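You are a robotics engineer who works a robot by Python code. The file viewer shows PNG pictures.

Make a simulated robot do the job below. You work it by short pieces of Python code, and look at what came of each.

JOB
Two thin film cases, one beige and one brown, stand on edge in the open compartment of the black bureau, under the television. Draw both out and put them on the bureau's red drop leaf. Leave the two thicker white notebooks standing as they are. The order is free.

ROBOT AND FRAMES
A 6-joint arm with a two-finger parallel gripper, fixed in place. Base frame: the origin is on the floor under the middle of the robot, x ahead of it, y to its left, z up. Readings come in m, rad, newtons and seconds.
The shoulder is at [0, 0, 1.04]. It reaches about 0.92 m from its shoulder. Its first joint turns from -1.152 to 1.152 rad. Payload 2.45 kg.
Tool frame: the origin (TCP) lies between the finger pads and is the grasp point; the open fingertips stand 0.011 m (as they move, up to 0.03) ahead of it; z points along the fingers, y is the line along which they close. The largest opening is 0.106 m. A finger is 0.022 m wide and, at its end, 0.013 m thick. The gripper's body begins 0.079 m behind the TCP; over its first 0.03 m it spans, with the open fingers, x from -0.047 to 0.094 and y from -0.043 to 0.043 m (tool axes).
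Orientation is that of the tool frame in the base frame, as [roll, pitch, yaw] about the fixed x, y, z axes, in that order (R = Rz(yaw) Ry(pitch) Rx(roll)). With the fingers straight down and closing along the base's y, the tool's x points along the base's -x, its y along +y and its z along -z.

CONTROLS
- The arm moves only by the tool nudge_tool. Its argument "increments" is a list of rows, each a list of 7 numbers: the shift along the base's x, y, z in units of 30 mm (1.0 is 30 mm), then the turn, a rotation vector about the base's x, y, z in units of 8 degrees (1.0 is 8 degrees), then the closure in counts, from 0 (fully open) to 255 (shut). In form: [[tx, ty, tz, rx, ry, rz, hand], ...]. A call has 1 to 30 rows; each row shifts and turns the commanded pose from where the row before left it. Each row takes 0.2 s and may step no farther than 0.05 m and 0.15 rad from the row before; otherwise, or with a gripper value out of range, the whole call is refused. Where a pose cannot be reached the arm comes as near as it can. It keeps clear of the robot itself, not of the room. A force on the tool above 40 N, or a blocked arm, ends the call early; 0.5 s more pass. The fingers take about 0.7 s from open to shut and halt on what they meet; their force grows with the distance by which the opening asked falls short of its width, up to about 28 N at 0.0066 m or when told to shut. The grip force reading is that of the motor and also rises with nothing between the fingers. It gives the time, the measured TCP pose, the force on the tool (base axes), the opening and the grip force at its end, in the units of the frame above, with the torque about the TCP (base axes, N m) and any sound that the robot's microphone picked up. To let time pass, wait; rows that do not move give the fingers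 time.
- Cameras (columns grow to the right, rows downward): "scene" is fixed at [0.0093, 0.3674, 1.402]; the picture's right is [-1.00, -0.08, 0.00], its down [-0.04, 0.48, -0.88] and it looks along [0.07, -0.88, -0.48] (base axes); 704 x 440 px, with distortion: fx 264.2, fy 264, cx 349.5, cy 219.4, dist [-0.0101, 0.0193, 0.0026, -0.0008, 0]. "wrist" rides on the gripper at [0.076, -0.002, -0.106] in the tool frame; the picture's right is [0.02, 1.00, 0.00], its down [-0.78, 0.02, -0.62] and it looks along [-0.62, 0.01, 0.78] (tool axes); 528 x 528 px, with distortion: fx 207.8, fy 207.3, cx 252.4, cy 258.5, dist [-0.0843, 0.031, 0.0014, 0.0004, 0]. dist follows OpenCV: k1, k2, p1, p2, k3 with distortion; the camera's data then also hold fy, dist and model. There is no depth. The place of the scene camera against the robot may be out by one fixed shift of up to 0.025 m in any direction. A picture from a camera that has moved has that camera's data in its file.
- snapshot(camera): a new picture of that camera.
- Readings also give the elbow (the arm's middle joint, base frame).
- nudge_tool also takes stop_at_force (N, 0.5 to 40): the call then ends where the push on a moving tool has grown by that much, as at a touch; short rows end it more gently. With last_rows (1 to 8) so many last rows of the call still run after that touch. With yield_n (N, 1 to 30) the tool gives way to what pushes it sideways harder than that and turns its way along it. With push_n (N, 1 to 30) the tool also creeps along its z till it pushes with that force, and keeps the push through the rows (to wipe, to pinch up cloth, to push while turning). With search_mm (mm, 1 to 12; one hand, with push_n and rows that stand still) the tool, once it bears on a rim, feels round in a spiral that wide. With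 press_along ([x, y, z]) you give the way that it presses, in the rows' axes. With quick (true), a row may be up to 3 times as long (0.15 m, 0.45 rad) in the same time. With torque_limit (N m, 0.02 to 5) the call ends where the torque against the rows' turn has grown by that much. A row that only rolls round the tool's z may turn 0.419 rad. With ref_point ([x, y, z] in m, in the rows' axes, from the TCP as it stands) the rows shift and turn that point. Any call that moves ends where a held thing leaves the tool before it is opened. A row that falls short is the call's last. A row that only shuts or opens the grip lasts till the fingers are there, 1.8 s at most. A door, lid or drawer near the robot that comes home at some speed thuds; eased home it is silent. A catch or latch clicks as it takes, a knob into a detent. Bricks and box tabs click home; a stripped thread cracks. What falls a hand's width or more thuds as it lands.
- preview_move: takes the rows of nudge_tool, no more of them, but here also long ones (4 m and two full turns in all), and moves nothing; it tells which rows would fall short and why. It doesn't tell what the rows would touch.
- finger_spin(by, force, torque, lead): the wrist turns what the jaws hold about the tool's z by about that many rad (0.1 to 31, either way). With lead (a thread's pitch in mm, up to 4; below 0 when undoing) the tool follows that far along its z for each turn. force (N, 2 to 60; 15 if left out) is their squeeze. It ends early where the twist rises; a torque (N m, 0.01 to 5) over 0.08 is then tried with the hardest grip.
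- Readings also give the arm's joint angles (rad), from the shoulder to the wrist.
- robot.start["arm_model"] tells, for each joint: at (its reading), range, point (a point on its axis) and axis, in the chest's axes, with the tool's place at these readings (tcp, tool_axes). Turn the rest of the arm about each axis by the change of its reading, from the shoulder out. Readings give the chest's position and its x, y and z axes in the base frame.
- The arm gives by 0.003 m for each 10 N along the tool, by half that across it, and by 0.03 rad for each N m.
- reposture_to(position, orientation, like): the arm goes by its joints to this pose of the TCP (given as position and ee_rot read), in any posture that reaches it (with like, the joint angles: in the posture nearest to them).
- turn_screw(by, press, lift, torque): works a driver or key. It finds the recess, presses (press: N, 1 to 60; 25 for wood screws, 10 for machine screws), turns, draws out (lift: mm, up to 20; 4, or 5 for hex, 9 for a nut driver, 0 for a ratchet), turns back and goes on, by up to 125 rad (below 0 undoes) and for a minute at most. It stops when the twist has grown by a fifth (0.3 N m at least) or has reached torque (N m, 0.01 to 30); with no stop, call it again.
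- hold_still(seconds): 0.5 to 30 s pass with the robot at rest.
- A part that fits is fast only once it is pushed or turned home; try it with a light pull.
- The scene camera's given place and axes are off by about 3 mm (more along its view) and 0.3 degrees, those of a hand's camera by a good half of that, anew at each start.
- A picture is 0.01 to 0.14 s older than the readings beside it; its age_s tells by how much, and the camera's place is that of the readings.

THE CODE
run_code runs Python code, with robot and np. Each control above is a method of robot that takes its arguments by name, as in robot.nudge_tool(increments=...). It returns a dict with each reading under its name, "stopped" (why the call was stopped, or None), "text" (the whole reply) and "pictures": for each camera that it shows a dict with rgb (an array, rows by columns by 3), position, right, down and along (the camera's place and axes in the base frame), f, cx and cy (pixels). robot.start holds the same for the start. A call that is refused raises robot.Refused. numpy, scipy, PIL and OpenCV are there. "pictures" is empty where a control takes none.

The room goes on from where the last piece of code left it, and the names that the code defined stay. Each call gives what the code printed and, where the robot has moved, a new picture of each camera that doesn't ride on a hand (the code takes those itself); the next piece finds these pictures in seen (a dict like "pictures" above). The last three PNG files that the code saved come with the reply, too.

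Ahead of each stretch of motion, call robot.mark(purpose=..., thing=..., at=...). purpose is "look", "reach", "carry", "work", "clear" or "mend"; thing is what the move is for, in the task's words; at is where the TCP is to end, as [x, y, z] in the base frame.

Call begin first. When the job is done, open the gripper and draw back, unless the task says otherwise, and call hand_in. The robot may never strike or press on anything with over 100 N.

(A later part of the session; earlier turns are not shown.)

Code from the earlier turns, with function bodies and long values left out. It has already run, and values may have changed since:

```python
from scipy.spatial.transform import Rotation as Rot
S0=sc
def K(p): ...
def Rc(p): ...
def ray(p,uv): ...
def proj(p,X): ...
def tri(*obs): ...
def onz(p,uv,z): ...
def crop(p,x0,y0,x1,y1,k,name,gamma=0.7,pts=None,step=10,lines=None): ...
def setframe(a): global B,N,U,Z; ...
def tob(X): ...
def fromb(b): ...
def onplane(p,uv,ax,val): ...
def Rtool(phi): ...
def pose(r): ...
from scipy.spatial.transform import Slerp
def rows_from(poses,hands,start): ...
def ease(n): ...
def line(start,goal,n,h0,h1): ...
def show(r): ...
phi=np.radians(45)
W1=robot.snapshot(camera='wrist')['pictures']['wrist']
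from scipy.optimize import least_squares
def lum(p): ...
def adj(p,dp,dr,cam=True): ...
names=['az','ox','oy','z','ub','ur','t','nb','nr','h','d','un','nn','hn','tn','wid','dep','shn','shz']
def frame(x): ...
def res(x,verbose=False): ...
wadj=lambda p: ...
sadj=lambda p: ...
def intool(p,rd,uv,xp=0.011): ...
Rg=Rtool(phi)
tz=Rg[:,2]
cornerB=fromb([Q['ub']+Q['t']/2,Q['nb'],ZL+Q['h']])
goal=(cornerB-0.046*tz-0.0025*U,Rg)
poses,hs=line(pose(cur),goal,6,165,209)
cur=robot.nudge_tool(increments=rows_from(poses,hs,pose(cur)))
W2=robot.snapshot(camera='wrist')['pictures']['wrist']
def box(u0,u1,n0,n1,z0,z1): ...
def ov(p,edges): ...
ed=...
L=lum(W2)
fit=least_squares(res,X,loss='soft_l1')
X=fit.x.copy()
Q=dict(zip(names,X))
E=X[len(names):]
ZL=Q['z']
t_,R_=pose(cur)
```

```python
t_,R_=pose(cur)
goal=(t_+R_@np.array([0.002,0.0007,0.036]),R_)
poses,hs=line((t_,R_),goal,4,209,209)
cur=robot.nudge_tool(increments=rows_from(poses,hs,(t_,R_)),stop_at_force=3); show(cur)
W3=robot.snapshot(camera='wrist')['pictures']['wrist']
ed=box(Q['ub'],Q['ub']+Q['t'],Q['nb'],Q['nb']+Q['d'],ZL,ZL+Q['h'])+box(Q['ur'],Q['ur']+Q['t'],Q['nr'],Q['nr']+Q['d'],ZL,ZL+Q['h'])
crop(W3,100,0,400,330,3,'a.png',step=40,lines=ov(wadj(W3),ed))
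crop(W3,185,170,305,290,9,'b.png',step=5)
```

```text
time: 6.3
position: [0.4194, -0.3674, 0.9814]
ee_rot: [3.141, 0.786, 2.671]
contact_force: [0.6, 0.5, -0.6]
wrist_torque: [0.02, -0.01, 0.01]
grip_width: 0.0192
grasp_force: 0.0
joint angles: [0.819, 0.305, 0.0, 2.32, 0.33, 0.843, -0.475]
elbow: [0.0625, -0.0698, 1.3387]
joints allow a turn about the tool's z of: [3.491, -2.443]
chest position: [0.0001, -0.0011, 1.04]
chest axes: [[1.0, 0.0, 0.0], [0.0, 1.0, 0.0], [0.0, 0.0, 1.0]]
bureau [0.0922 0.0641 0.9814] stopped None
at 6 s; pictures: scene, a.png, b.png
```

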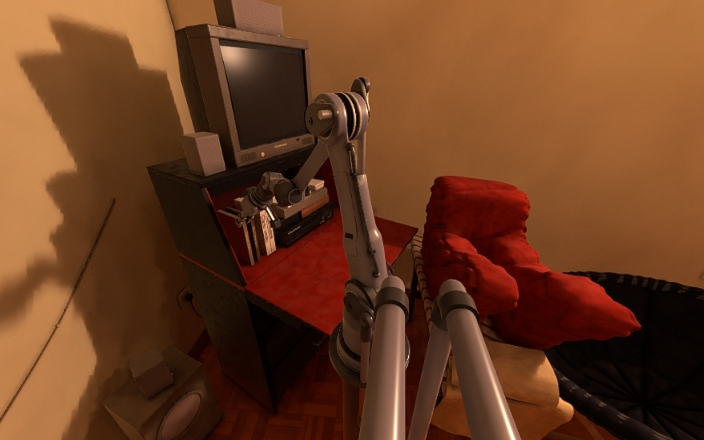

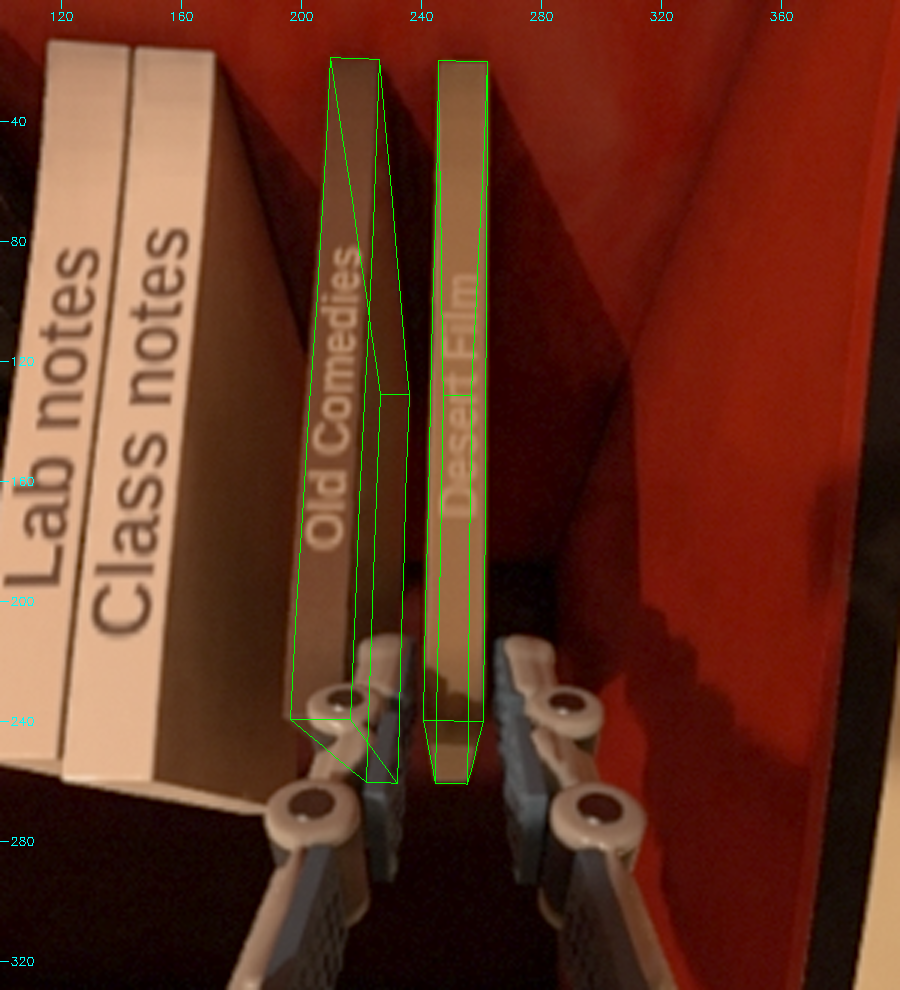

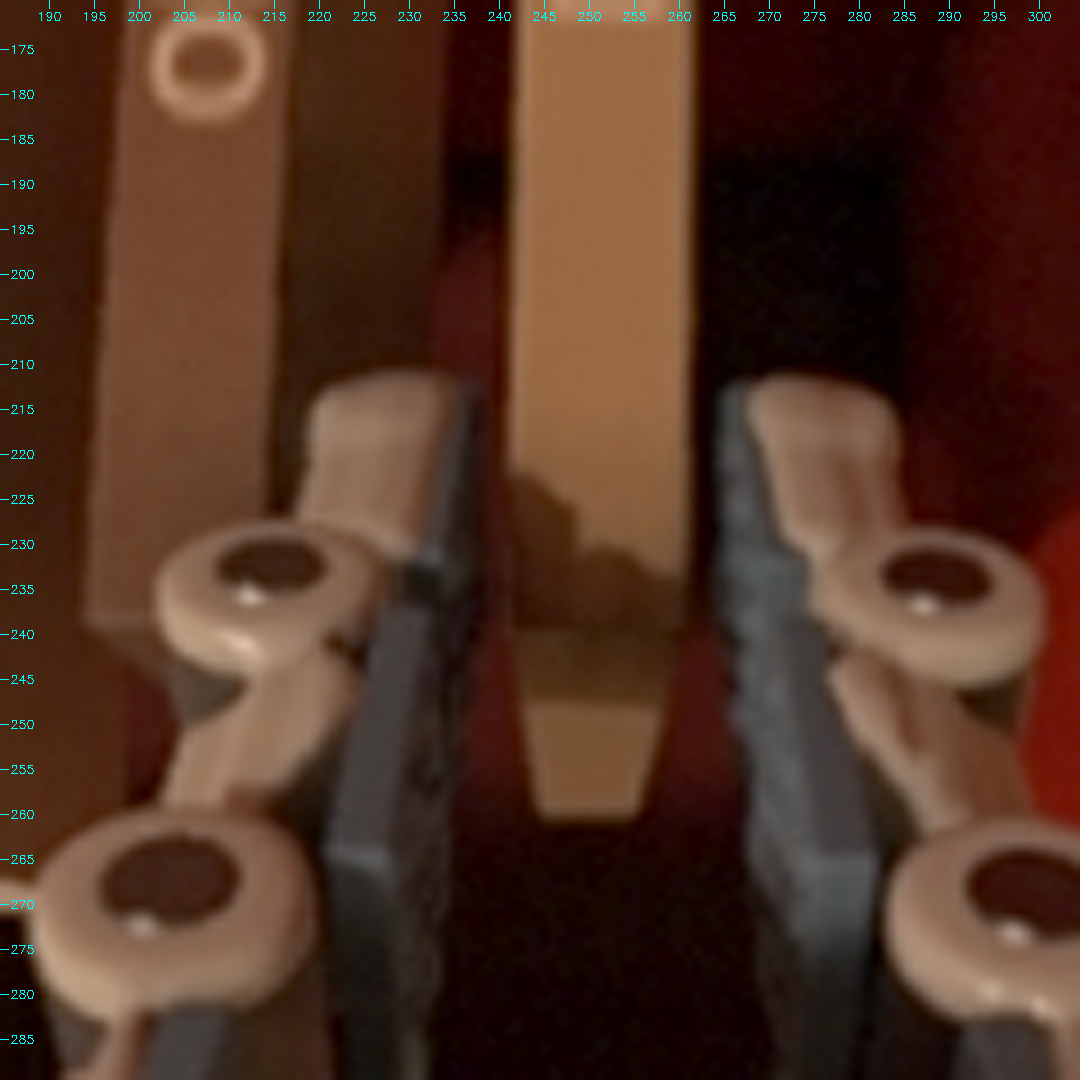

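```python
CH,CD,CT=0.1904,0.135,0.014
def case_in_tool(rd,ucen,nsp):
    t,R=pose(rd)
    c=np.array([fromb([ucen+a,nsp+b,ZL+c_]) for a in(-CT/2,CT/2) for b in(0,CD) for c_ in(0,CH)])
    ct=(c-t)@R; ct[:,1]-=ct[:,1].mean(); return ct
CTOOL=case_in_tool(cur,Q['ub']+Q['t']/2,Q['nb']); print(CTOOL.round(4))
def Rlay(psi,th):
    h=N*np.cos(psi)+U*np.sin(psi)   # heading of the fingers
    z=h*np.cos(th)-Z*np.sin(th); y=-Z*np.cos(th)-h*np.sin(th); return np.array([np.cross(y,z),y,z]).T
def tipz(w): return float(np.interp(w,[0,0.019,0.0377,0.06,0.08,0.106],[0.030,0.0295,0.028,0.0245,0.020,0.011]))
def handpts(w):
    tz_=tipz(w); pts=[]
    for s in(-1,1):
        for x in(-0.011,0.011):
            pts+=[[x,s*w/2,tz_],[x,s*(w/2+0.013),tz_]]
            for zc in(tz_-0.029,tz_-0.061):
                for a in np.linspace(-1.5,1.5,7): pts.append([x*1.1,s*(w/2+0.012+0.008*np.cos(a)),zc+0.008*np.sin(a)])
    nf=len(pts)
    for x in(-0.047,0.094):
        for y in(-0.043,0.043):
            for z in(-0.079,-0.125): pts.append([x,y,z])
    for x in(-0.05,0.05):
        for y in(-0.05,0.05): pts.append([x,y,-0.226])
    return np.array(pts),nf
def land_pose(u,n,psi,th,clear,ct):
    R=Rlay(psi,th); low=(ct@R.T)[:,2].min(); return fromb([u,n,ZL+clear-low]),R
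def report(poses,ws,ct=None):
    for i,((p,R),w) in enumerate(zip(poses,ws)):
        hp,nf=handpts(w); hb=tob(p+hp@R.T); s='%2d tcp %s fing %.4f body %.3f'%(i,tob(p).round(3),hb[:nf,2].min()-ZL,hb[nf:,2].min()-ZL)
        wc=p-0.226*R[:,2]; s+=' wr r %.2f az %.0f'%(np.hypot(wc[0],wc[1]),np.degrees(np.arctan2(wc[1],wc[0])))
        if ct is not None:
            cb=tob(p+ct@R.T); s+=' case low %.4f u %.3f..%.3f n %.3f..%.3f'%(cb[:,2].min()-ZL,cb[:,0].min(),cb[:,0].max(),cb[:,1].min(),cb[:,1].max())
        print(s)
def sm(t): t=np.clip(t,0,1); return t*t*(3-2*t)
def draw_path(start,n=9,back=0.165,lift=0.016):
    s=ease(n); return [(start[0]-N*back*a+Z*lift*sm(a/0.22),start[1]) for a in s]
def swing_path(start,goal,ct,n=15):
    s=ease(n); sl=Slerp([0,1],Rot.from_matrix([start[1],goal[1]]))
    low=lambda p,R:(p+ct@R.T)[:,2].min()
    l0,l1=low(*start),low(*goal); out=[]
    for a in s:
        a=min(a,1); R=sl(a).as_matrix(); p=start[0]+(goal[0]-start[0])*a
        p[2]+=l0+(l1-l0)*a+0.022*np.sin(np.pi*a)-low(p,R); out.append((p,R))
    return out
st=pose(cur); dp=draw_path(st)
psi=np.radians(90); th=np.radians(9)
hov=land_pose(0.275,-0.15,psi,th,0.015,CTOOL)
sp=swing_path(dp[-1],hov,CTOOL)
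report(dp+sp,[0.014]*24,CTOOL)
rows=rows_from(dp+sp,[255]*24,st)
print(np.abs(np.array(rows))[:,:6].max(0), robot.preview_move(increments=rows)['text'])
hov2=land_pose(0.04,-0.15,psi,th,0.0,CTOOL)
print(robot.preview_move(increments=rows_from(dp+swing_path(dp[-1],hov2,CTOOL),[255]*24,st))['text'])
```

```text
[[ 0.1357  0.0068  0.1435]
 [ 0.001   0.0069  0.0089]
 [ 0.0403  0.0071  0.239 ]
 [-0.0944  0.0072  0.1044]
 [ 0.1357 -0.0072  0.1435]
 [ 0.001  -0.0071  0.0089]
 [ 0.0403 -0.0069  0.239 ]
 [-0.0944 -0.0068  0.1044]]
 0 tcp [0.092 0.052 0.985] fing 0.1728 body 0.191 wr r 0.39 az -47 case low 0.0041 u 0.085..0.099 n 0.058..0.193
 1 tcp [0.092 0.035 0.996] fing 0.1829 body 0.201 wr r 0.38 az -48 case low 0.0142 u 0.085..0.099 n 0.041..0.176
 2 tcp [0.092 0.015 0.997] fing 0.1847 body 0.203 wr r 0.36 az -49 case low 0.0160 u 0.085..0.099 n 0.021..0.156
 3 tcp [ 0.092 -0.007  0.997] fing 0.1847 body 0.203 wr r 0.34 az -51 case low 0.0160 u 0.085..0.099 n -0.001..0.134
 4 tcp [ 0.092 -0.03   0.997] fing 0.1847 body 0.203 wr r 0.32 az -53 case low 0.0160 u 0.085..0.099 n -0.024..0.111
 5 tcp [ 0.092 -0.052  0.997] fing 0.1847 body 0.203 wr r 0.30 az -54 case low 0.0160 u 0.085..0.099 n -0.046..0.089
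 6 tcp [ 0.092 -0.072  0.997] fing 0.1847 body 0.203 wr r 0.28 az -56 case low 0.0160 u 0.085..0.099 n -0.067..0.068
 7 tcp [ 0.092 -0.089  0.997] fing 0.1847 body 0.203 wr r 0.27 az -58 case low 0.0160 u 0.085..0.099 n -0.083..0.052
 8 tcp [ 0.092 -0.101  0.997] fing 0.1847 body 0.203 wr r 0.26 az -60 case low 0.0160 u 0.085..0.099 n -0.095..0.040
 9 tcp [ 0.099 -0.103  1.004] fing 0.1896 body 0.210 wr r 0.26 az -58 case low 0.0187 u 0.093..0.120 n -0.103..0.038
10 tcp [ 0.109 -0.105  1.01 ] fing 0.1948 body 0.217 wr r 0.26 az -57 case low 0.0221 u 0.103..0.147 n -0.112..0.035
11 tcp [ 0.12  -0.108  1.016] fing 0.1991 body 0.224 wr r 0.26 az -55 case low 0.0260 u 0.115..0.179 n -0.124..0.031
12 tcp [ 0.133 -0.112  1.02 ] fing 0.2013 body 0.228 wr r 0.26 az -52 case low 0.0299 u 0.129..0.214 n -0.138..0.026
13 tcp [ 0.146 -0.115  1.02 ] fing 0.2004 body 0.228 wr r 0.26 az -50 case low 0.0334 u 0.144..0.252 n -0.154..0.020
14 tcp [ 0.161 -0.119  1.016] fing 0.1955 body 0.224 wr r 0.27 az -48 case low 0.0360 u 0.160..0.291 n -0.170..0.013
15 tcp [ 0.176 -0.123  1.007] fing 0.1861 body 0.213 wr r 0.27 az -45 case low 0.0374 u 0.176..0.330 n -0.188..0.005
16 tcp [ 0.191 -0.128  0.993] fing 0.1723 body 0.197 wr r 0.28 az -44 case low 0.0373 u 0.193..0.366 n -0.205..-0.003
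17 tcp [ 0.206 -0.132  0.974] fing 0.1545 body 0.176 wr r 0.29 az -43 case low 0.0357 u 0.209..0.400 n -0.221..-0.012
18 tcp [ 0.221 -0.135  0.952] fing 0.1337 body 0.151 wr r 0.30 az -42 case low 0.0329 u 0.225..0.429 n -0.237..-0.021
19 tcp [ 0.235 -0.139  0.928] fing 0.1114 body 0.124 wr r 0.31 az -42 case low 0.0293 u 0.240..0.455 n -0.251..-0.029
20 tcp [ 0.247 -0.143  0.903] fing 0.0889 body 0.096 wr r 0.32 az -42 case low 0.0253 u 0.253..0.475 n -0.262..-0.037
21 tcp [ 0.258 -0.146  0.88 ] fing 0.0679 body 0.070 wr r 0.33 az -42 case low 0.0213 u 0.265..0.492 n -0.272..-0.045
22 tcp [ 0.268 -0.148  0.86 ] fing 0.0487 body 0.047 wr r 0.34 az -43 case low 0.0178 u 0.275..0.504 n -0.280..-0.051
23 tcp [ 0.275 -0.15   0.843] fing 0.0326 body 0.029 wr r 0.34 az -44 case low 0.0150 u 0.283..0.512 n -0.286..-0.056
[0.6798977  0.39126549 0.8178358  0.53539673 0.70487183 0.3291776 ] would fall short: row 20, 21, 22, 23, 24 (row 20: joint 3 at its end (1 is at the shoulder); short by 0.009 m and 0.035 rad; no clear posture reaches the last pose from here; it does with the tool turned by [0.035, 0.07, -0.524] rad about the base axes)
would fall short: row 20, 21, 22, 23, 24 (row 20: joint 3 at its end (1 is at the shoulder); short by 0.014 m and 0.052 rad; no clear posture reaches the last pose from here)
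at 6 s; pictures: scene
```

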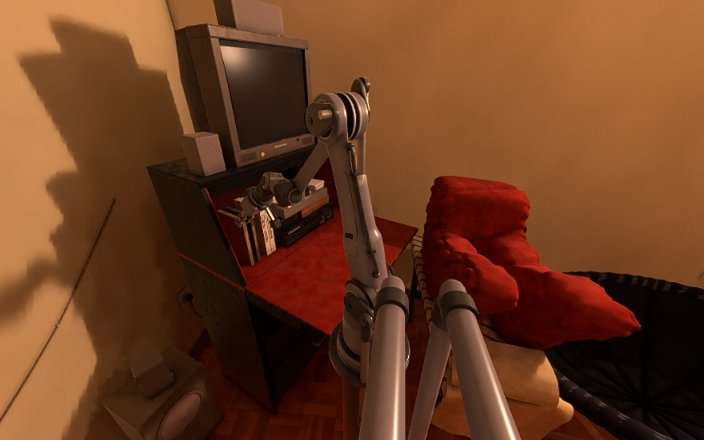

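```python
LO=np.array([-1.117,-0.9076,0.4887,-2.862,-2.007,-3.002]);HI=np.array([1.117,1.466,2.9147,2.862,2.007,3.002])
def ik(p,R):
    wc=p-0.226*R[:,2]; j0=-np.arctan2(wc[1],wc[0]); r=np.hypot(wc[0],wc[1])-0.1; dz=wc[2]-1.04
    D=np.hypot(r,dz); a=np.arctan2(r,dz); l1,l2=0.312,0.288
    j1=a-np.arccos((l1*l1+D*D-l2*l2)/(2*l1*D)); j3=a+np.arccos((l2*l2+D*D-l1*l1)/(2*l2*D))
    Rl=Rot.from_euler('z',j0).as_matrix()@R
    R0=np.array([[0,0,1.],[0,1,0],[-1,0,0]])  # tool at j4=j5=j6=0
    M=Rl@R0.T; j4,j5,j6=Rot.from_matrix(M).as_euler('XYX')
    return np.array([j0,j1,j3,j4,j5,j6])
print(ik(*pose(cur)).round(3),cur['joint angles']); print(ik(*pose(robot.start)).round(3))
def boxd(P,lo,hi): return np.linalg.norm(np.maximum(np.maximum(np.array(lo)-P,P-np.array(hi)),0),axis=1).min()
def dense(c,k=7):
    g=np.linspace(0,1,k); c=c.reshape(2,2,2,3); out=[]
    for a in (0,1):
        for s in g:
            for t in g: out.append((1-s)*((1-t)*c[a,0,0]+t*c[a,0,1])+s*((1-t)*c[a,1,0]+t*c[a,1,1]))
    return np.array(out)
def bodypts():
    pts=[]
    for z in np.linspace(-0.079,-0.135,5):
        for x in np.linspace(-0.047,0.094,7):
            for y in(-0.043,0,0.043): pts.append([x,y,z])
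    for z in np.linspace(-0.14,-0.265,6):
        for a in np.arange(0,6.28,0.5): pts.append([0.04*np.cos(a),0.04*np.sin(a),z])
    return np.array(pts)
BP=bodypts()
def paneld(P):
    du=np.maximum(np.maximum(-P[:,0],P[:,0]-0.018),0); dn=np.maximum((0.004+0.27*np.maximum(P[:,2]-ZL,0))-P[:,1],0)*0.965
    return np.hypot(du,dn).min()
def clear(P,brown=True):
    d=dict(panel=paneld(P),nb=boxd(P,[Q['un'],0.069,ZL],[0.21,0.22,ZL+0.207]),vcr=boxd(P,[0.235,0.04,ZL],[0.62,0.3,ZL+0.19]),shelf=boxd(P,[0,0.08,ZL+0.288],[0.68,0.5,2]))
    if brown: d['brown']=boxd(P,[Q['ur'],0.069,ZL],[Q['ur']+0.014,0.21,ZL+0.191])
    k=min(d,key=d.get); return '%s %.3f'%(k,d[k])
def report(poses,ws,ct=None,brown=True):
    for i,((p,R),w) in enumerate(zip(poses,ws)):
        hp,nf=handpts(w); hb=tob(p+np.vstack([hp[:nf],BP])@R.T); j=ik(p,R); m=np.minimum(j-LO,HI-j)
        s='%2d tcp %s fing %.4f body %.3f %s | j %s m%d %.2f'%(i,tob(p).round(3),hb[:nf,2].min()-ZL,hb[nf:,2].min()-ZL,clear(hb,brown),j.round(2),m.argmin(),m.min())
        if ct is not None:
            cb=tob(p+dense(ct)@R.T); s+=' | low %.4f u %.3f..%.3f n %.3f..%.3f %s'%(cb[:,2].min()-ZL,cb[:,0].min(),cb[:,0].max(),cb[:,1].min(),cb[:,1].max(),clear(cb,brown))
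        print(s)
for uv in [(127.5,48),(0,34.5)]: print('vcr',onplane(wadj(W1),uv,2,ZL).round(3))
for uv in [(286,247),(333,216)]: print('vcr',onplane(sadj(S0),uv,2,ZL).round(3))
print('j4 point in scene',proj(sadj(S0),[0.2562,-0.0406,1.2634]),proj(sadj(S0),[0.2562+0.006,-0.0406+0.04,1.2634-0.04]),proj(sadj(S0),[0.355,-0.0562,1.2634]))
A=land_pose(0.375,-0.125,np.radians(110),np.radians(10),0,CTOOL); Bp=land_pose(0.16,-0.105,np.radians(110),np.radians(10),0,CTOOL)
report([A,Bp],[0.014]*2,CTOOL)
hov=land_pose(0.375,-0.125,np.radians(110),np.radians(10),0.015,CTOOL)
sp=swing_path(dp[-1],hov,CTOOL,16); report(dp[-2:]+sp,[0.014]*30,CTOOL)
```

```text
[ 0.817  0.306  2.321  0.329  0.843 -0.473] [0.819, 0.305, 0.0, 2.32, 0.33, 0.843, -0.475]
[ 0.157 -0.047  1.88   0.     1.572 -0.158]
vcr [0.24  0.039 0.784]
vcr [0.387 0.04  0.784]
vcr [0.243 0.046 0.784]
vcr [0.564 0.039 0.784]
j4 point in scene [[220.51400552 163.93252838]] [[209.68850917 195.78289461]] [[169.70572509 159.80970744]]
 0 tcp [ 0.375 -0.125  0.832] fing 0.0218 body 0.020 vcr 0.068 | j [ 0.93  1.22  2.85 -1.4   1.46 -0.02] m2 0.07 | low 0.0000 u 0.382..0.584 n -0.301..-0.071 vcr 0.111
 1 tcp [ 0.16  -0.105  0.832] fing 0.0218 body 0.020 panel 0.027 | j [ 0.46  1.2   2.94 -1.38  1.92  0.06] m2 -0.03 | low 0.0000 u 0.167..0.369 n -0.281..-0.051 vcr 0.091
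 0 tcp [ 0.092 -0.089  0.997] fing 0.1847 body 0.203 panel 0.126 | j [ 1.02 -0.16  2.3   0.48  0.92 -0.71] m0 0.10 | low 0.0160 u 0.085..0.099 n -0.083..0.052 brown 0.026
 1 tcp [ 0.092 -0.101  0.997] fing 0.1847 body 0.203 panel 0.137 | j [ 1.04 -0.2   2.29  0.5   0.93 -0.74] m0 0.08 | low 0.0160 u 0.085..0.099 n -0.095..0.040 brown 0.035
 2 tcp [ 0.103 -0.102  1.004] fing 0.1904 body 0.212 brown 0.144 | j [ 1.02 -0.23  2.22  0.41  0.92 -0.68] m0 0.09 | low 0.0185 u 0.096..0.123 n -0.103..0.039 brown 0.032
 3 tcp [ 0.116 -0.103  1.012] fing 0.1967 body 0.222 brown 0.146 | j [ 1.   -0.24  2.16  0.29  0.9  -0.61] m0 0.11 | low 0.0217 u 0.110..0.153 n -0.113..0.037 brown 0.035
 4 tcp [ 0.132 -0.104  1.019] fing 0.2024 body 0.231 vcr 0.147 | j [ 0.98 -0.25  2.11  0.15  0.9  -0.52] m0 0.14 | low 0.0252 u 0.127..0.188 n -0.126..0.034 nb 0.038
 5 tcp [ 0.15  -0.106  1.025] fing 0.2064 body 0.239 vcr 0.142 | j [ 0.95 -0.23  2.08 -0.01  0.9  -0.42] m0 0.16 | low 0.0289 u 0.146..0.227 n -0.140..0.030 nb 0.039
 6 tcp [ 0.169 -0.107  1.028] fing 0.2078 body 0.243 vcr 0.139 | j [ 0.92 -0.2   2.08 -0.17  0.93 -0.31] m0 0.19 | low 0.0323 u 0.166..0.269 n -0.157..0.025 vcr 0.029
 7 tcp [ 0.19  -0.109  1.026] fing 0.2055 body 0.243 vcr 0.135 | j [ 0.9  -0.14  2.11 -0.34  0.97 -0.21] m0 0.22 | low 0.0351 u 0.188..0.312 n -0.174..0.018 vcr 0.024
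 8 tcp [ 0.212 -0.111  1.02 ] fing 0.1991 body 0.236 vcr 0.130 | j [ 0.88 -0.06  2.16 -0.49  1.03 -0.13] m0 0.24 | low 0.0369 u 0.211..0.355 n -0.193..0.010 vcr 0.030
 9 tcp [ 0.234 -0.113  1.009] fing 0.1884 body 0.224 vcr 0.131 | j [ 0.86  0.05  2.25 -0.64  1.09 -0.07] m0 0.25 | low 0.0375 u 0.234..0.396 n -0.211..0.001 vcr 0.039
10 tcp [ 0.256 -0.115  0.994] fing 0.1734 body 0.207 vcr 0.136 | j [ 0.85  0.18  2.36 -0.77  1.16 -0.03] m0 0.26 | low 0.0368 u 0.258..0.435 n -0.228..-0.009 vcr 0.049
11 tcp [ 0.277 -0.117  0.974] fing 0.1551 body 0.184 vcr 0.115 | j [ 0.85  0.33  2.48 -0.89  1.23 -0.01] m0 0.26 | low 0.0348 u 0.280..0.469 n -0.245..-0.019 vcr 0.059
12 tcp [ 0.298 -0.118  0.952] fing 0.1343 body 0.159 vcr 0.102 | j [ 0.86  0.49  2.59 -1.    1.29  0.  ] m0 0.26 | low 0.0319 u 0.302..0.499 n -0.259..-0.030 vcr 0.070
13 tcp [ 0.318 -0.12   0.928] fing 0.1123 body 0.131 vcr 0.095 | j [ 0.87  0.66  2.69 -1.1   1.34  0.  ] m2 0.23 | low 0.0283 u 0.322..0.525 n -0.272..-0.040 vcr 0.080
14 tcp [ 0.335 -0.122  0.905] fing 0.0906 body 0.103 vcr 0.087 | j [ 0.88  0.82  2.76 -1.19  1.38  0.  ] m2 0.16 | low 0.0245 u 0.341..0.546 n -0.282..-0.050 vcr 0.090
15 tcp [ 0.351 -0.123  0.882] fing 0.0703 body 0.077 vcr 0.079 | j [ 0.9   0.96  2.8  -1.27  1.42 -0.01] m2 0.12 | low 0.0208 u 0.357..0.562 n -0.291..-0.058 vcr 0.098
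16 tcp [ 0.365 -0.124  0.863] fing 0.0524 body 0.053 brown 0.075 | j [ 0.92  1.08  2.82 -1.34  1.44 -0.01] m2 0.09 | low 0.0176 u 0.371..0.575 n -0.297..-0.065 vcr 0.105
17 tcp [ 0.375 -0.125  0.847] fing 0.0368 body 0.035 vcr 0.068 | j [ 0.93  1.17  2.83 -1.4   1.46 -0.02] m2 0.09 | low 0.0150 u 0.382..0.584 n -0.301..-0.071 vcr 0.111
at 6 s; pictures: none, as the robot has not moved
```

```python
def bodypts():
    pts=[]
    for z in np.linspace(-0.079,-0.135,5):
        for x in np.linspace(-0.047,0.094,7):
            for y in(-0.043,0,0.043): pts.append([x,y,z])
    for z in np.linspace(-0.14,-0.256,6):
        for a in np.arange(0,6.28,0.5): pts.append([0.034*np.cos(a),0.034*np.sin(a),z])
    return np.array(pts)
BP=bodypts()
out=[]
for thd in (12,):
  for psid in range(96,130,3):
    for u in np.arange(0.08,0.26,0.02):
      for n in np.arange(-0.16,-0.07,0.005):
        p,R=land_pose(u,n,np.radians(psid),np.radians(thd),0,CTOOL); j=ik(p,R); m=np.minimum(j-LO,HI-j).min()
        cb=tob(p+CTOOL@R.T); e=min(-cb[:,1].max(),cb[:,1].min()+0.354,cb[:,0].min())
        pd=paneld(tob(p+BP@R.T))
        out.append((min(m/0.03,e/0.035,pd/0.025),thd,psid,u,n,m,e,pd,cb[:,0].max()))
out.sort(reverse=True)
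for o in out[:15]: print(np.round(o,3))
```

```text
[ 1.017e+00  1.200e+01  1.110e+02  1.600e-01 -9.500e-02  3.600e-02
  4.300e-02  2.500e-02  3.650e-01]
[ 9.73e-01  1.20e+01  1.14e+02  1.60e-01 -1.05e-01  3.60e-02  6.00e-02
  2.40e-02  3.58e-01]
[ 8.26e-01  1.20e+01  1.14e+02  1.60e-01 -1.00e-01  3.60e-02  5.50e-02
  2.10e-02  3.58e-01]
[ 8.24e-01  1.20e+01  1.11e+02  1.60e-01 -9.00e-02  5.20e-02  3.80e-02
  2.10e-02  3.65e-01]
[ 7.94e-01  1.20e+01  1.14e+02  1.80e-01 -1.10e-01  2.40e-02  6.20e-02
  2.30e-02  3.78e-01]
[ 7.73e-01  1.20e+01  1.14e+02  1.80e-01 -1.05e-01  4.00e-02  6.00e-02
  1.90e-02  3.78e-01]
[ 7.70e-01  1.20e+01  1.20e+02  2.40e-01 -1.35e-01  3.90e-02  3.10e-02
  1.90e-02  4.24e-01]
[ 7.54e-01  1.20e+01  1.11e+02  1.80e-01 -9.50e-02  3.70e-02  4.30e-02
  1.90e-02  3.85e-01]
[ 7.52e-01  1.20e+01  1.08e+02  1.80e-01 -8.50e-02  3.40e-02  2.60e-02
  1.90e-02  3.91e-01]
[ 7.52e-01  1.20e+01  1.08e+02  1.60e-01 -8.50e-02  3.30e-02  2.60e-02
  2.40e-02  3.71e-01]
[ 7.48e-01  1.20e+01  1.17e+02  1.80e-01 -1.20e-01  2.60e-02  4.90e-02
  1.90e-02  3.71e-01]
[ 7.31e-01  1.20e+01  1.20e+02  2.40e-01 -1.40e-01  2.40e-02  2.60e-02
  2.30e-02  4.24e-01]
[ 7.26e-01  1.20e+01  1.14e+02  1.60e-01 -1.10e-01  2.20e-02  6.20e-02
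  2.80e-02  3.58e-01]
[ 7.05e-01  1.20e+01  1.08e+02  2.00e-01 -9.00e-02  2.10e-02  3.10e-02
  1.90e-02  4.11e-01]
[ 7.01e-01  1.20e+01  1.14e+02  1.60e-01 -9.50e-02  3.60e-02  5.00e-02
  1.80e-02  3.58e-01]
at 6 s; pictures: none, as the robot has not moved
```

```python
cur=robot.nudge_tool(increments=[[0,0,0,0,0,0,255]]); show(cur)
assert 0.009<cur['grip_width']<0.017
GR=cur; CTOOL=case_in_tool(cur,Q['ub']+Q['t']/2,Q['nb'])
W4=robot.snapshot(camera='wrist')['pictures']['wrist']
LA=(0.39,-0.12,np.radians(111),np.radians(12))
robot.mark(purpose='carry',thing='beige film case',at=[float(x) for x in land_pose(*LA,0,CTOOL)[0]])
st=pose(cur); dp=draw_path(st,n=10)
cur=robot.nudge_tool(increments=rows_from(dp,[255]*len(dp),st)); show(cur)
W5=robot.snapshot(camera='wrist')['pictures']['wrist']
def edges(c): return [[c[i],c[j]] for i in range(8) for j in range(i) if bin(i^j).count('1')==1]
def held(rd,ct): t,R=pose(rd); return edges(t+ct@R.T)
brownE=box(Q['ur'],Q['ur']+Q['t'],Q['nr'],Q['nr']+Q['d'],ZL,ZL+Q['h'])
crop(W4,150,0,350,300,3,'a.png',step=40,lines=ov(wadj(W4),held(GR,CTOOL)+brownE))
crop(W5,150,0,350,300,3,'b.png',step=40,lines=ov(wadj(W5),held(cur,CTOOL)+brownE))
S=robot.snapshot(camera='scene')['pictures']['scene']
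crop(S,200,150,380,330,5,'c.png',step=20,lines=ov(sadj(S),held(cur,CTOOL)))
```

```text
time: 6.8
position: [0.4195, -0.3674, 0.9815]
ee_rot: [3.141, 0.786, 2.671]
contact_force: [0.2, -0.4, 0.4]
mean force: [-0.02, 0.06, 0.26]
wrist_torque: [0.0, 0.01, 0.01]
grip_width: 0.014
grasp_force: 27.9
joint angles: [0.819, 0.305, 0.0, 2.32, 0.33, 0.845, -0.475]
elbow: [0.0625, -0.0698, 1.3387]
joints allow a turn about the tool's z of: [3.491, -2.443]
chest position: [0.0001, -0.0011, 1.04]
chest axes: [[1.0, 0.0, 0.0], [0.0, 1.0, 0.0], [0.0, 0.0, 1.0]]
bureau [0.0921 0.0641 0.9815] stopped None
time: 9.4
position: [0.2721, -0.2927, 0.9956]
ee_rot: [-3.141, 0.786, 2.671]
contact_force: [-0.4, 0.1, -1.1]
wrist_torque: [0.06, 0.08, -0.03]
grip_width: 0.014
grasp_force: 27.4
joint angles: [1.04, -0.197, 0.0, 2.288, 0.494, 0.934, -0.737]
elbow: [-0.0322, 0.0506, 1.345]
joints allow a turn about the tool's z of: [3.665, -2.269]
chest position: [0.0001, -0.0011, 1.04]
chest axes: [[1.0, 0.0, 0.0], [0.0, 1.0, 0.0], [0.0, 0.0, 1.0]]
bureau [ 0.092  -0.1011  0.9956] stopped None
at 9 s; pictures: scene, a.png, b.png, c.png
```

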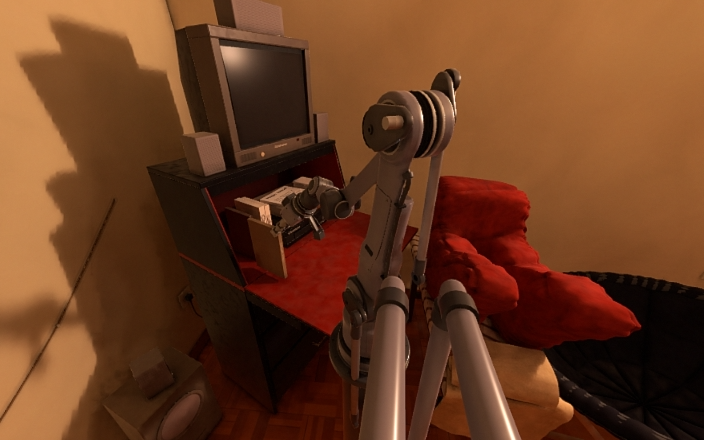

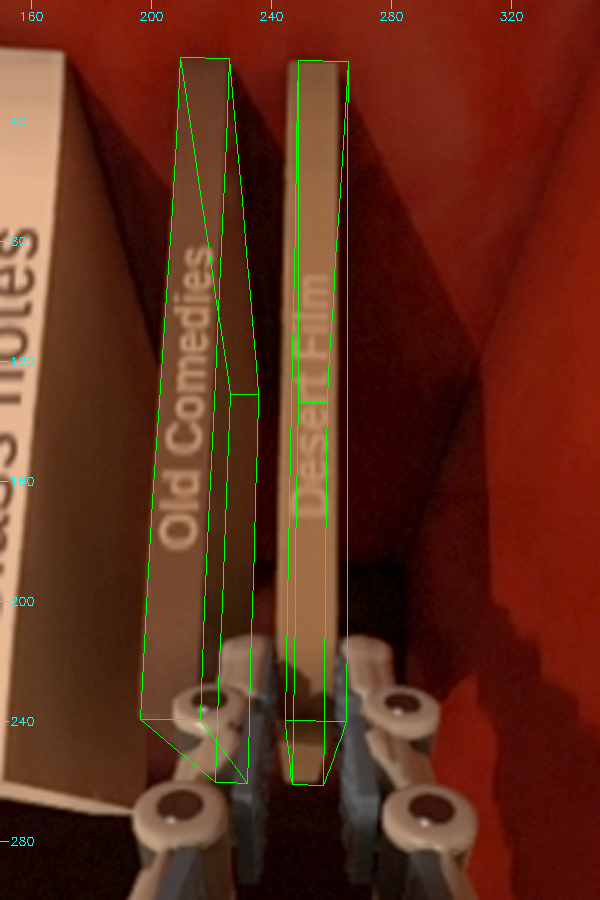

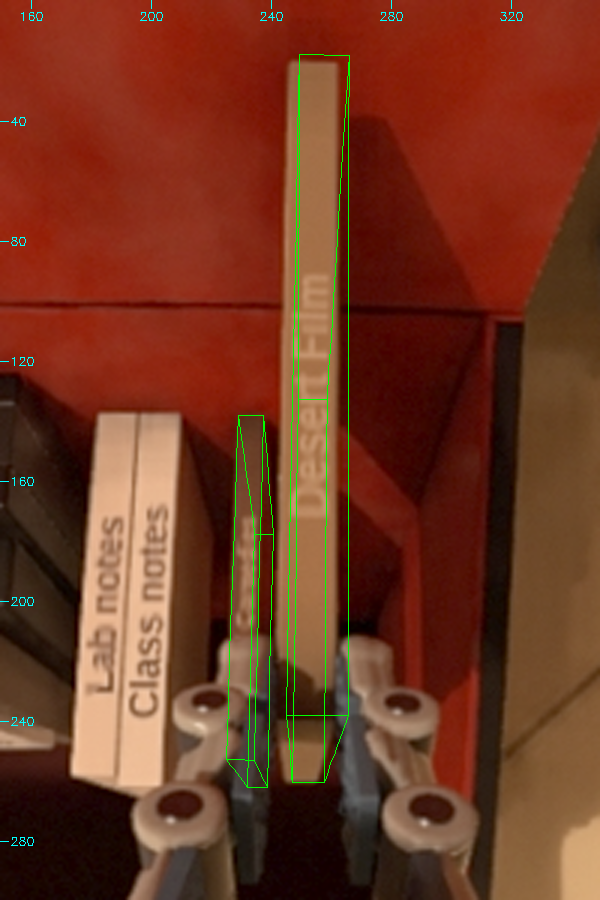

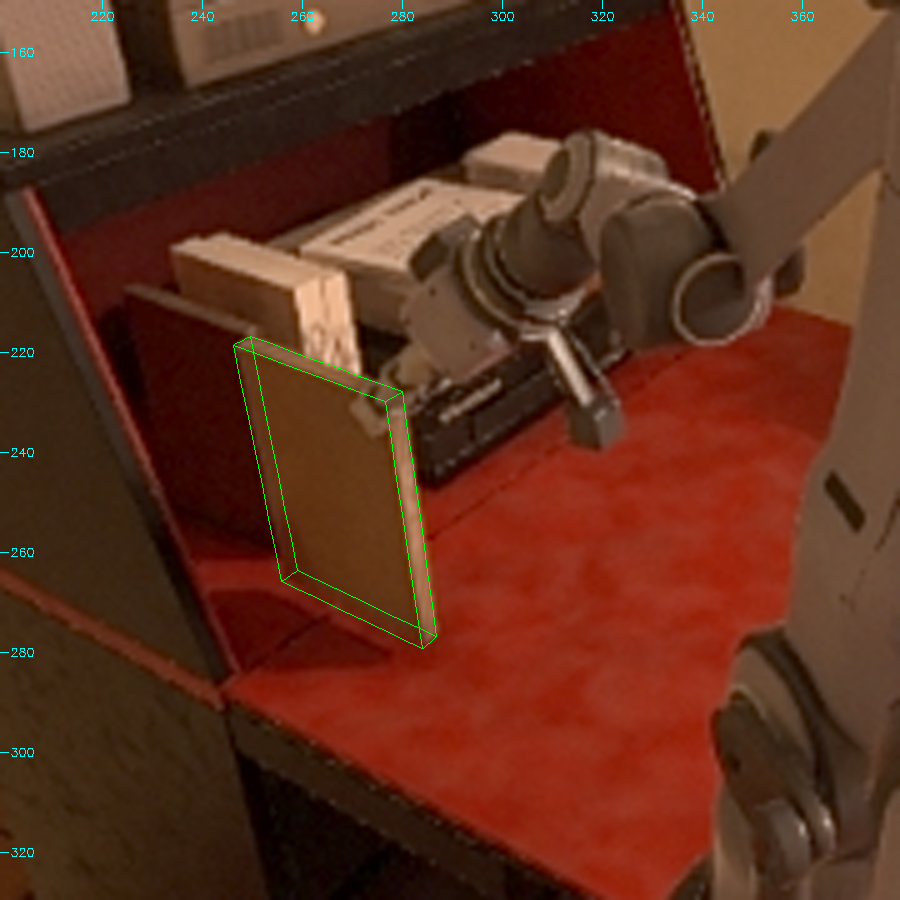

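```python
def swing_path(start,goal,ct,n=16,bulge=0.02):
    s=ease(n); sl=Slerp([0,1],Rot.from_matrix([start[1],goal[1]]))
    low=lambda p,R:(p+ct@R.T)[:,2].min()
    l0,l1=low(*start),low(*goal); out=[]
    for a in s:
        a=min(a,1); R=sl(a).as_matrix(); p=start[0]+(goal[0]-start[0])*a-N*bulge*np.sin(np.pi*a)*(1-a)*2
        p[2]+=l0+(l1-l0)*a+0.022*np.sin(np.pi*a)-low(p,R); out.append((p,R))
    return out
st=pose(cur); hov=land_pose(*LA,0.012,CTOOL); sp=swing_path(st,hov,CTOOL,17)
report(sp,[0.014]*30,CTOOL)
rows=rows_from(sp,[255]*len(sp),st)
print(np.abs(np.array(rows))[:,:6].max(0), robot.preview_move(increments=rows)['text'])
```

```text
0 tcp [ 0.102 -0.106  1.002] fing 0.1883 body 0.209 panel 0.147 | j [ 1.04 -0.23  2.23  0.42  0.92 -0.7 ] m0 0.08 | low 0.0164 u 0.096..0.122 n -0.107..0.034 brown 0.036
 1 tcp [ 0.115 -0.112  1.01 ] fing 0.1942 body 0.219 brown 0.154 | j [ 1.03 -0.27  2.17  0.32  0.91 -0.64] m0 0.09 | low 0.0193 u 0.109..0.150 n -0.121..0.028 brown 0.043
 2 tcp [ 0.131 -0.117  1.017] fing 0.1999 body 0.229 vcr 0.157 | j [ 1.02 -0.29  2.11  0.21  0.9  -0.57] m0 0.10 | low 0.0225 u 0.125..0.182 n -0.137..0.021 nb 0.050
 3 tcp [ 0.148 -0.123  1.022] fing 0.2043 body 0.237 vcr 0.156 | j [ 1.   -0.29  2.08  0.07  0.91 -0.49] m0 0.12 | low 0.0259 u 0.144..0.219 n -0.155..0.014 nb 0.055
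 4 tcp [ 0.167 -0.127  1.026] fing 0.2066 body 0.242 vcr 0.157 | j [ 0.98 -0.27  2.06 -0.08  0.92 -0.4 ] m0 0.14 | low 0.0292 u 0.164..0.259 n -0.172..0.006 vcr 0.048
 5 tcp [ 0.187 -0.13   1.026] fing 0.2060 body 0.244 vcr 0.155 | j [ 0.96 -0.22  2.08 -0.23  0.95 -0.31] m0 0.16 | low 0.0320 u 0.185..0.299 n -0.190..-0.001 vcr 0.044
 6 tcp [ 0.208 -0.131  1.023] fing 0.2019 body 0.241 vcr 0.151 | j [ 0.94 -0.15  2.12 -0.39  0.99 -0.22] m0 0.18 | low 0.0340 u 0.207..0.341 n -0.207..-0.008 vcr 0.048
 7 tcp [ 0.23  -0.131  1.015] fing 0.1941 body 0.233 vcr 0.149 | j [ 0.92 -0.05  2.19 -0.53  1.04 -0.15] m0 0.20 | low 0.0350 u 0.230..0.381 n -0.222..-0.014 vcr 0.054
 8 tcp [ 0.252 -0.13   1.004] fing 0.1825 body 0.220 vcr 0.149 | j [ 0.9   0.07  2.29 -0.66  1.11 -0.09] m0 0.21 | low 0.0348 u 0.253..0.419 n -0.236..-0.020 vcr 0.060
 9 tcp [ 0.274 -0.127  0.988] fing 0.1675 body 0.202 vcr 0.134 | j [ 0.89  0.21  2.39 -0.79  1.17 -0.05] m0 0.22 | low 0.0335 u 0.276..0.455 n -0.248..-0.025 vcr 0.065
10 tcp [ 0.295 -0.125  0.969] fing 0.1498 body 0.180 vcr 0.113 | j [ 0.89  0.36  2.49 -0.9   1.23 -0.03] m0 0.22 | low 0.0312 u 0.298..0.487 n -0.258..-0.031 vcr 0.071
11 tcp [ 0.315 -0.122  0.948] fing 0.1303 body 0.156 vcr 0.101 | j [ 0.9   0.52  2.58 -1.    1.29 -0.01] m0 0.22 | low 0.0282 u 0.319..0.515 n -0.268..-0.037 vcr 0.077
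12 tcp [ 0.334 -0.121  0.926] fing 0.1101 body 0.130 vcr 0.090 | j [ 0.9   0.68  2.66 -1.09  1.34 -0.01] m0 0.21 | low 0.0246 u 0.339..0.538 n -0.276..-0.044 vcr 0.084
13 tcp [ 0.351 -0.12   0.905] fing 0.0902 body 0.105 vcr 0.079 | j [ 0.92  0.83  2.71 -1.17  1.38 -0.01] m0 0.20 | low 0.0210 u 0.357..0.558 n -0.283..-0.050 vcr 0.090
14 tcp [ 0.367 -0.119  0.884] fing 0.0718 body 0.081 vcr 0.072 | j [ 0.93  0.95  2.74 -1.25  1.41 -0.01] m2 0.17 | low 0.0175 u 0.373..0.574 n -0.289..-0.057 vcr 0.097
15 tcp [ 0.38  -0.119  0.867] fing 0.0558 body 0.060 vcr 0.068 | j [ 0.94  1.06  2.76 -1.31  1.44 -0.02] m2 0.16 | low 0.0144 u 0.386..0.586 n -0.294..-0.063 vcr 0.103
16 tcp [ 0.39  -0.12   0.853] fing 0.0421 body 0.043 vcr 0.060 | j [ 0.95  1.15  2.76 -1.36  1.45 -0.02] m2 0.15 | low 0.0120 u 0.396..0.595 n -0.298..-0.068 vcr 0.108
[0.42144561 0.68085292 0.72916089 0.33406626 0.70123    0.43663731] every row is in reach
at 9 s; pictures: scene
```

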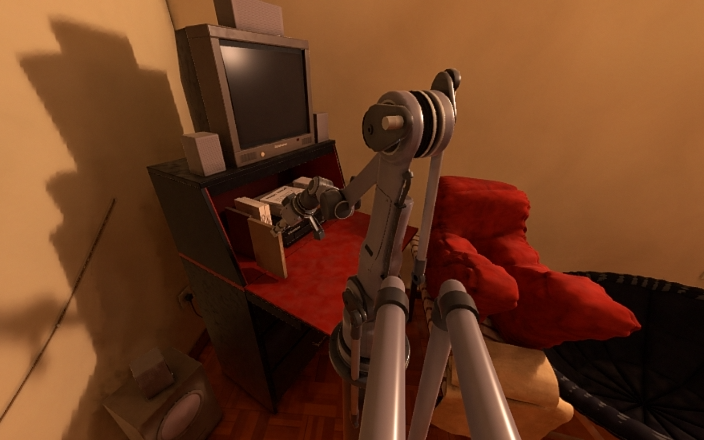

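```python
cur=robot.nudge_tool(increments=rows); show(cur)
print('goal',tob(hov[0]).round(4), 'rot err',Rot.from_matrix(pose(cur)[1]@hov[1].T).as_rotvec().round(4))
W6=robot.snapshot(camera='wrist')['pictures']['wrist']
crop(W6,0,0,528,528,2,'a.png',step=40,lines=ov(wadj(W6),held(cur,CTOOL)))
S=robot.snapshot(camera='scene')['pictures']['scene']
crop(S,230,170,430,330,5,'c.png',step=20,lines=ov(sadj(S),held(cur,CTOOL)))
report([pose(cur)],[0.014],CTOOL)
```

```text
time: 13.2
position: [0.1195, -0.5496, 0.8547]
ee_rot: [-1.784, 0.001, 2.306]
contact_force: [0.1, 0.6, -0.9]
wrist_torque: [0.06, -0.09, -0.05]
grip_width: 0.014
grasp_force: 27.6
joint angles: [0.955, 1.143, 0.0, 2.759, -1.356, 1.452, -0.023]
elbow: [0.164, -0.2346, 1.1675]
joints allow a turn about the tool's z of: [2.967, -2.967]
chest position: [0.0001, -0.0011, 1.04]
chest axes: [[1.0, 0.0, 0.0], [0.0, 1.0, 0.0], [0.0, 0.0, 1.0]]
bureau [ 0.3902 -0.1213  0.8547] stopped None
goal [ 0.39   -0.12    0.8526] rot err [ 0.0018 -0.0035 -0.0006]
 0 tcp [ 0.39  -0.121  0.855] fing 0.0442 body 0.045 vcr 0.061 | j [ 0.96  1.14  2.76 -1.36  1.45 -0.02] m2 0.16 | low 0.0132 u 0.397..0.595 n -0.299..-0.069 vcr 0.109
at 13 s; pictures: scene, a.png, c.png
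```

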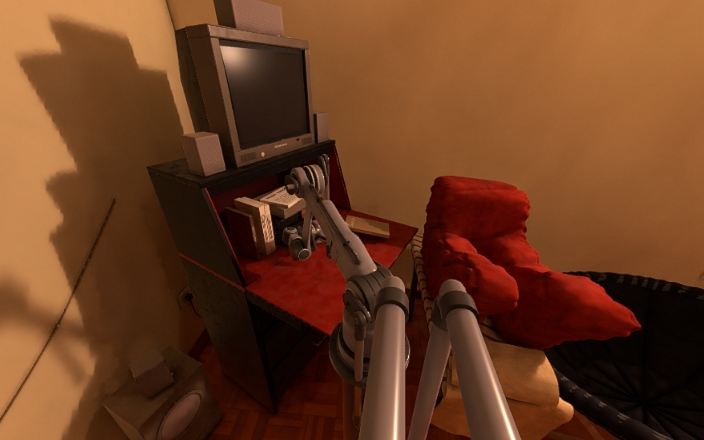

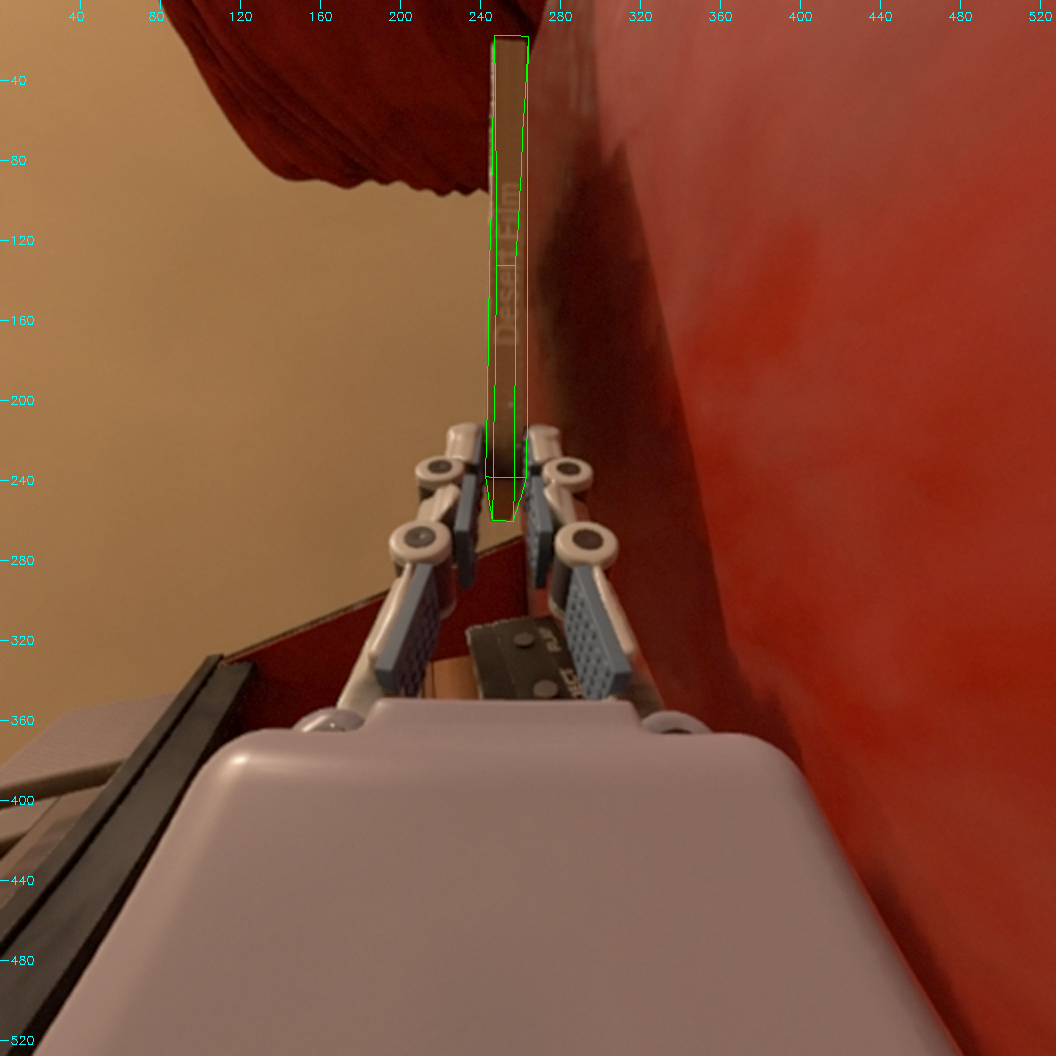

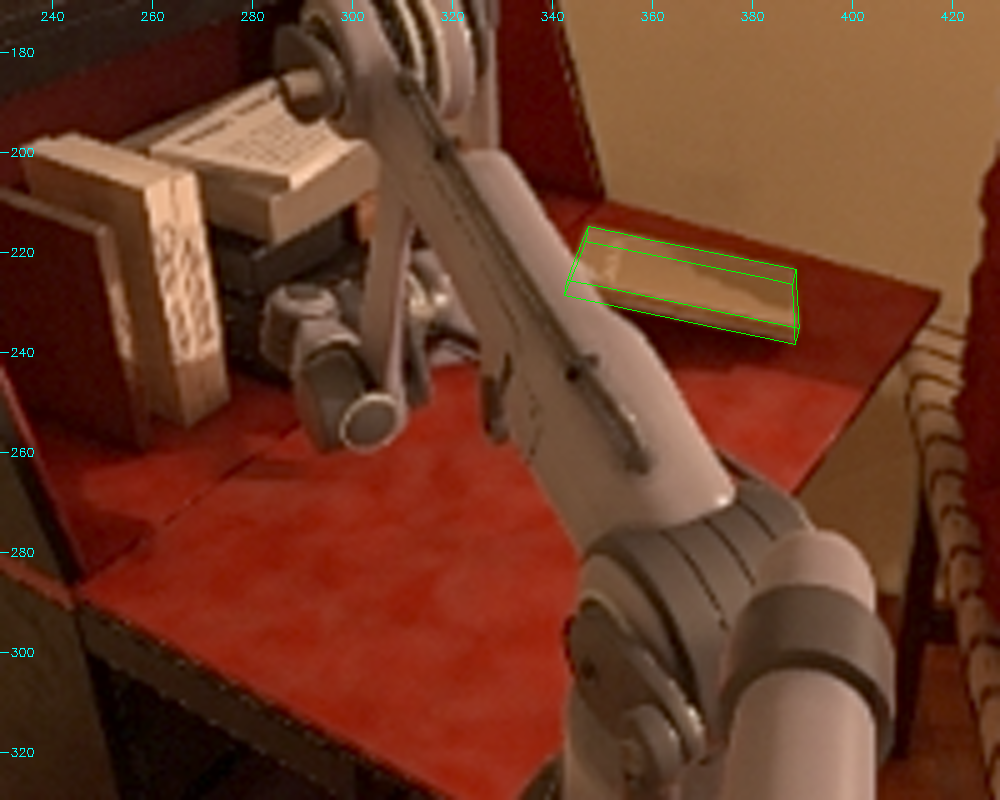

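```python
st=pose(cur); land=land_pose(LA[0],LA[1],LA[2],np.radians(9.5),0.0,CTOOL)
poses,hs=line(st,land,5,255,255); report(poses,[0.014]*5,CTOOL)
cur=robot.nudge_tool(increments=rows_from(poses,hs,st),stop_at_force=2); show(cur)
report([pose(cur)],[0.014],CTOOL)
print(robot.hold_still(seconds=0.5)['text'].split('joint angles')[0]) if False else None
cnt=lambda w:int(round(255*(1-w/0.106)))
def slip_path(start,psi,w0,n=9,th1=np.radians(45),w1=0.065,back=0.04,gap=0.0045):
    p0,R0=start; th0=np.arcsin(-R0[2,2]); h=N*np.cos(psi)+U*np.sin(psi)
    tip0=p0+R0@np.array([0,w0/2,tipz(w0)]); poses=[];ws=[]
    hp,nf=handpts(w0); g0=(p0+hp[:nf]@R0.T)[:,2].min()-ZL
    for t in np.arange(1,n+1)/n:
        a=sm(t/0.9)*0.6+0.4*t; th=th0+(th1-th0)*a; w=w0+(w1-w0)*min(1,t/0.6); R=Rlay(psi,th)
        p=tip0-h*back*sm((t-0.25)/0.75)-R@np.array([0,w/2,tipz(w)])
        hp,nf=handpts(w); p[2]+=ZL+g0+(gap-g0)*sm(t/0.4)-(p+hp[:nf]@R.T)[:,2].min()
        poses.append((p,R)); ws.append(w)
    return poses,ws
report([pose(cur)],[0.044])
ps,ws=slip_path(pose(cur),LA[2],0.044); report(ps,ws)
W7=robot.snapshot(camera='wrist')['pictures']['wrist']
crop(W7,180,0,400,380,3,'a.png',step=40,lines=ov(wadj(W7),held(cur,CTOOL)))
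S=robot.snapshot(camera='scene')['pictures']['scene']
crop(S,260,190,430,290,6,'c.png',step=20)
```

```text
0 tcp [ 0.39  -0.121  0.851] fing 0.0404 body 0.041 vcr 0.061 | j [ 0.96  1.16  2.77 -1.36  1.45 -0.02] m2 0.15 | low 0.0112 u 0.397..0.595 n -0.299..-0.069 vcr 0.109
 1 tcp [ 0.39  -0.121  0.846] fing 0.0350 body 0.035 vcr 0.061 | j [ 0.95  1.18  2.78 -1.37  1.45 -0.02] m2 0.14 | low 0.0082 u 0.397..0.596 n -0.299..-0.069 vcr 0.109
 2 tcp [ 0.39 -0.12  0.84] fing 0.0289 body 0.028 vcr 0.061 | j [ 0.95  1.21  2.79 -1.39  1.46 -0.02] m2 0.13 | low 0.0049 u 0.397..0.596 n -0.298..-0.069 vcr 0.109
 3 tcp [ 0.39  -0.12   0.834] fing 0.0234 body 0.021 vcr 0.061 | j [ 0.95  1.23  2.8  -1.4   1.46 -0.02] m2 0.12 | low 0.0020 u 0.397..0.596 n -0.298..-0.069 vcr 0.109
 4 tcp [ 0.39 -0.12  0.83] fing 0.0197 body 0.017 vcr 0.060 | j [ 0.95  1.25  2.8  -1.4   1.46 -0.02] m2 0.11 | low 0.0000 u 0.397..0.597 n -0.298..-0.068 vcr 0.108
time: 14.6
position: [0.1221, -0.55, 0.83]
ee_rot: [-1.729, 0.002, 2.308]
contact_force: [-0.7, 0.3, -0.6]
wrist_torque: [0.06, -0.08, 0.02]
grip_width: 0.014
grasp_force: 28.0
joint angles: [0.948, 1.255, 0.0, 2.801, -1.41, 1.457, -0.016]
elbow: [0.1714, -0.241, 1.1343]
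joints allow a turn about the tool's z of: [2.967, -2.967]
chest position: [0.0001, -0.0011, 1.04]
chest axes: [[1.0, 0.0, 0.0], [0.0, 1.0, 0.0], [0.0, 0.0, 1.0]]
bureau [ 0.3893 -0.1188  0.83  ] stopped None
 0 tcp [ 0.389 -0.119  0.83 ] fing 0.0192 body 0.016 vcr 0.060 | j [ 0.95  1.25  2.8  -1.41  1.46 -0.02] m2 0.11 | low 0.0013 u 0.396..0.596 n -0.297..-0.067 vcr 0.107
 0 tcp [ 0.389 -0.119  0.83 ] fing 0.0048 body 0.016 vcr 0.060 | j [ 0.95  1.25  2.8  -1.41  1.46 -0.02] m2 0.11
 0 tcp [ 0.391 -0.119  0.831] fing 0.0048 body 0.021 vcr 0.059 | j [ 0.96  1.22  2.79 -1.37  1.45 -0.02] m2 0.13
 1 tcp [ 0.394 -0.121  0.833] fing 0.0046 body 0.029 vcr 0.059 | j [ 0.97  1.17  2.76 -1.3   1.44 -0.04] m0 0.15
 2 tcp [ 0.397 -0.122  0.836] fing 0.0045 body 0.039 vcr 0.060 | j [ 0.99  1.11  2.73 -1.21  1.43 -0.05] m0 0.13
 3 tcp [ 0.396 -0.121  0.838] fing 0.0045 body 0.050 vcr 0.059 | j [ 1.    1.05  2.69 -1.11  1.42 -0.07] m0 0.11
 4 tcp [ 0.394 -0.121  0.839] fing 0.0045 body 0.060 vcr 0.059 | j [ 1.02  0.99  2.65 -1.01  1.41 -0.1 ] m0 0.10
 5 tcp [ 0.39  -0.119  0.839] fing 0.0045 body 0.068 vcr 0.060 | j [ 1.03  0.95  2.61 -0.92  1.41 -0.12] m0 0.09
 6 tcp [ 0.385 -0.117  0.838] fing 0.0045 body 0.073 vcr 0.063 | j [ 1.04  0.92  2.58 -0.85  1.41 -0.14] m0 0.08
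 7 tcp [ 0.381 -0.115  0.838] fing 0.0045 body 0.077 vcr 0.065 | j [ 1.05  0.9   2.57 -0.8   1.42 -0.15] m0 0.07
 8 tcp [ 0.38  -0.115  0.837] fing 0.0045 body 0.079 vcr 0.066 | j [ 1.05  0.89  2.55 -0.77  1.42 -0.16] m0 0.06
at 15 s; pictures: scene, a.png, c.png
```

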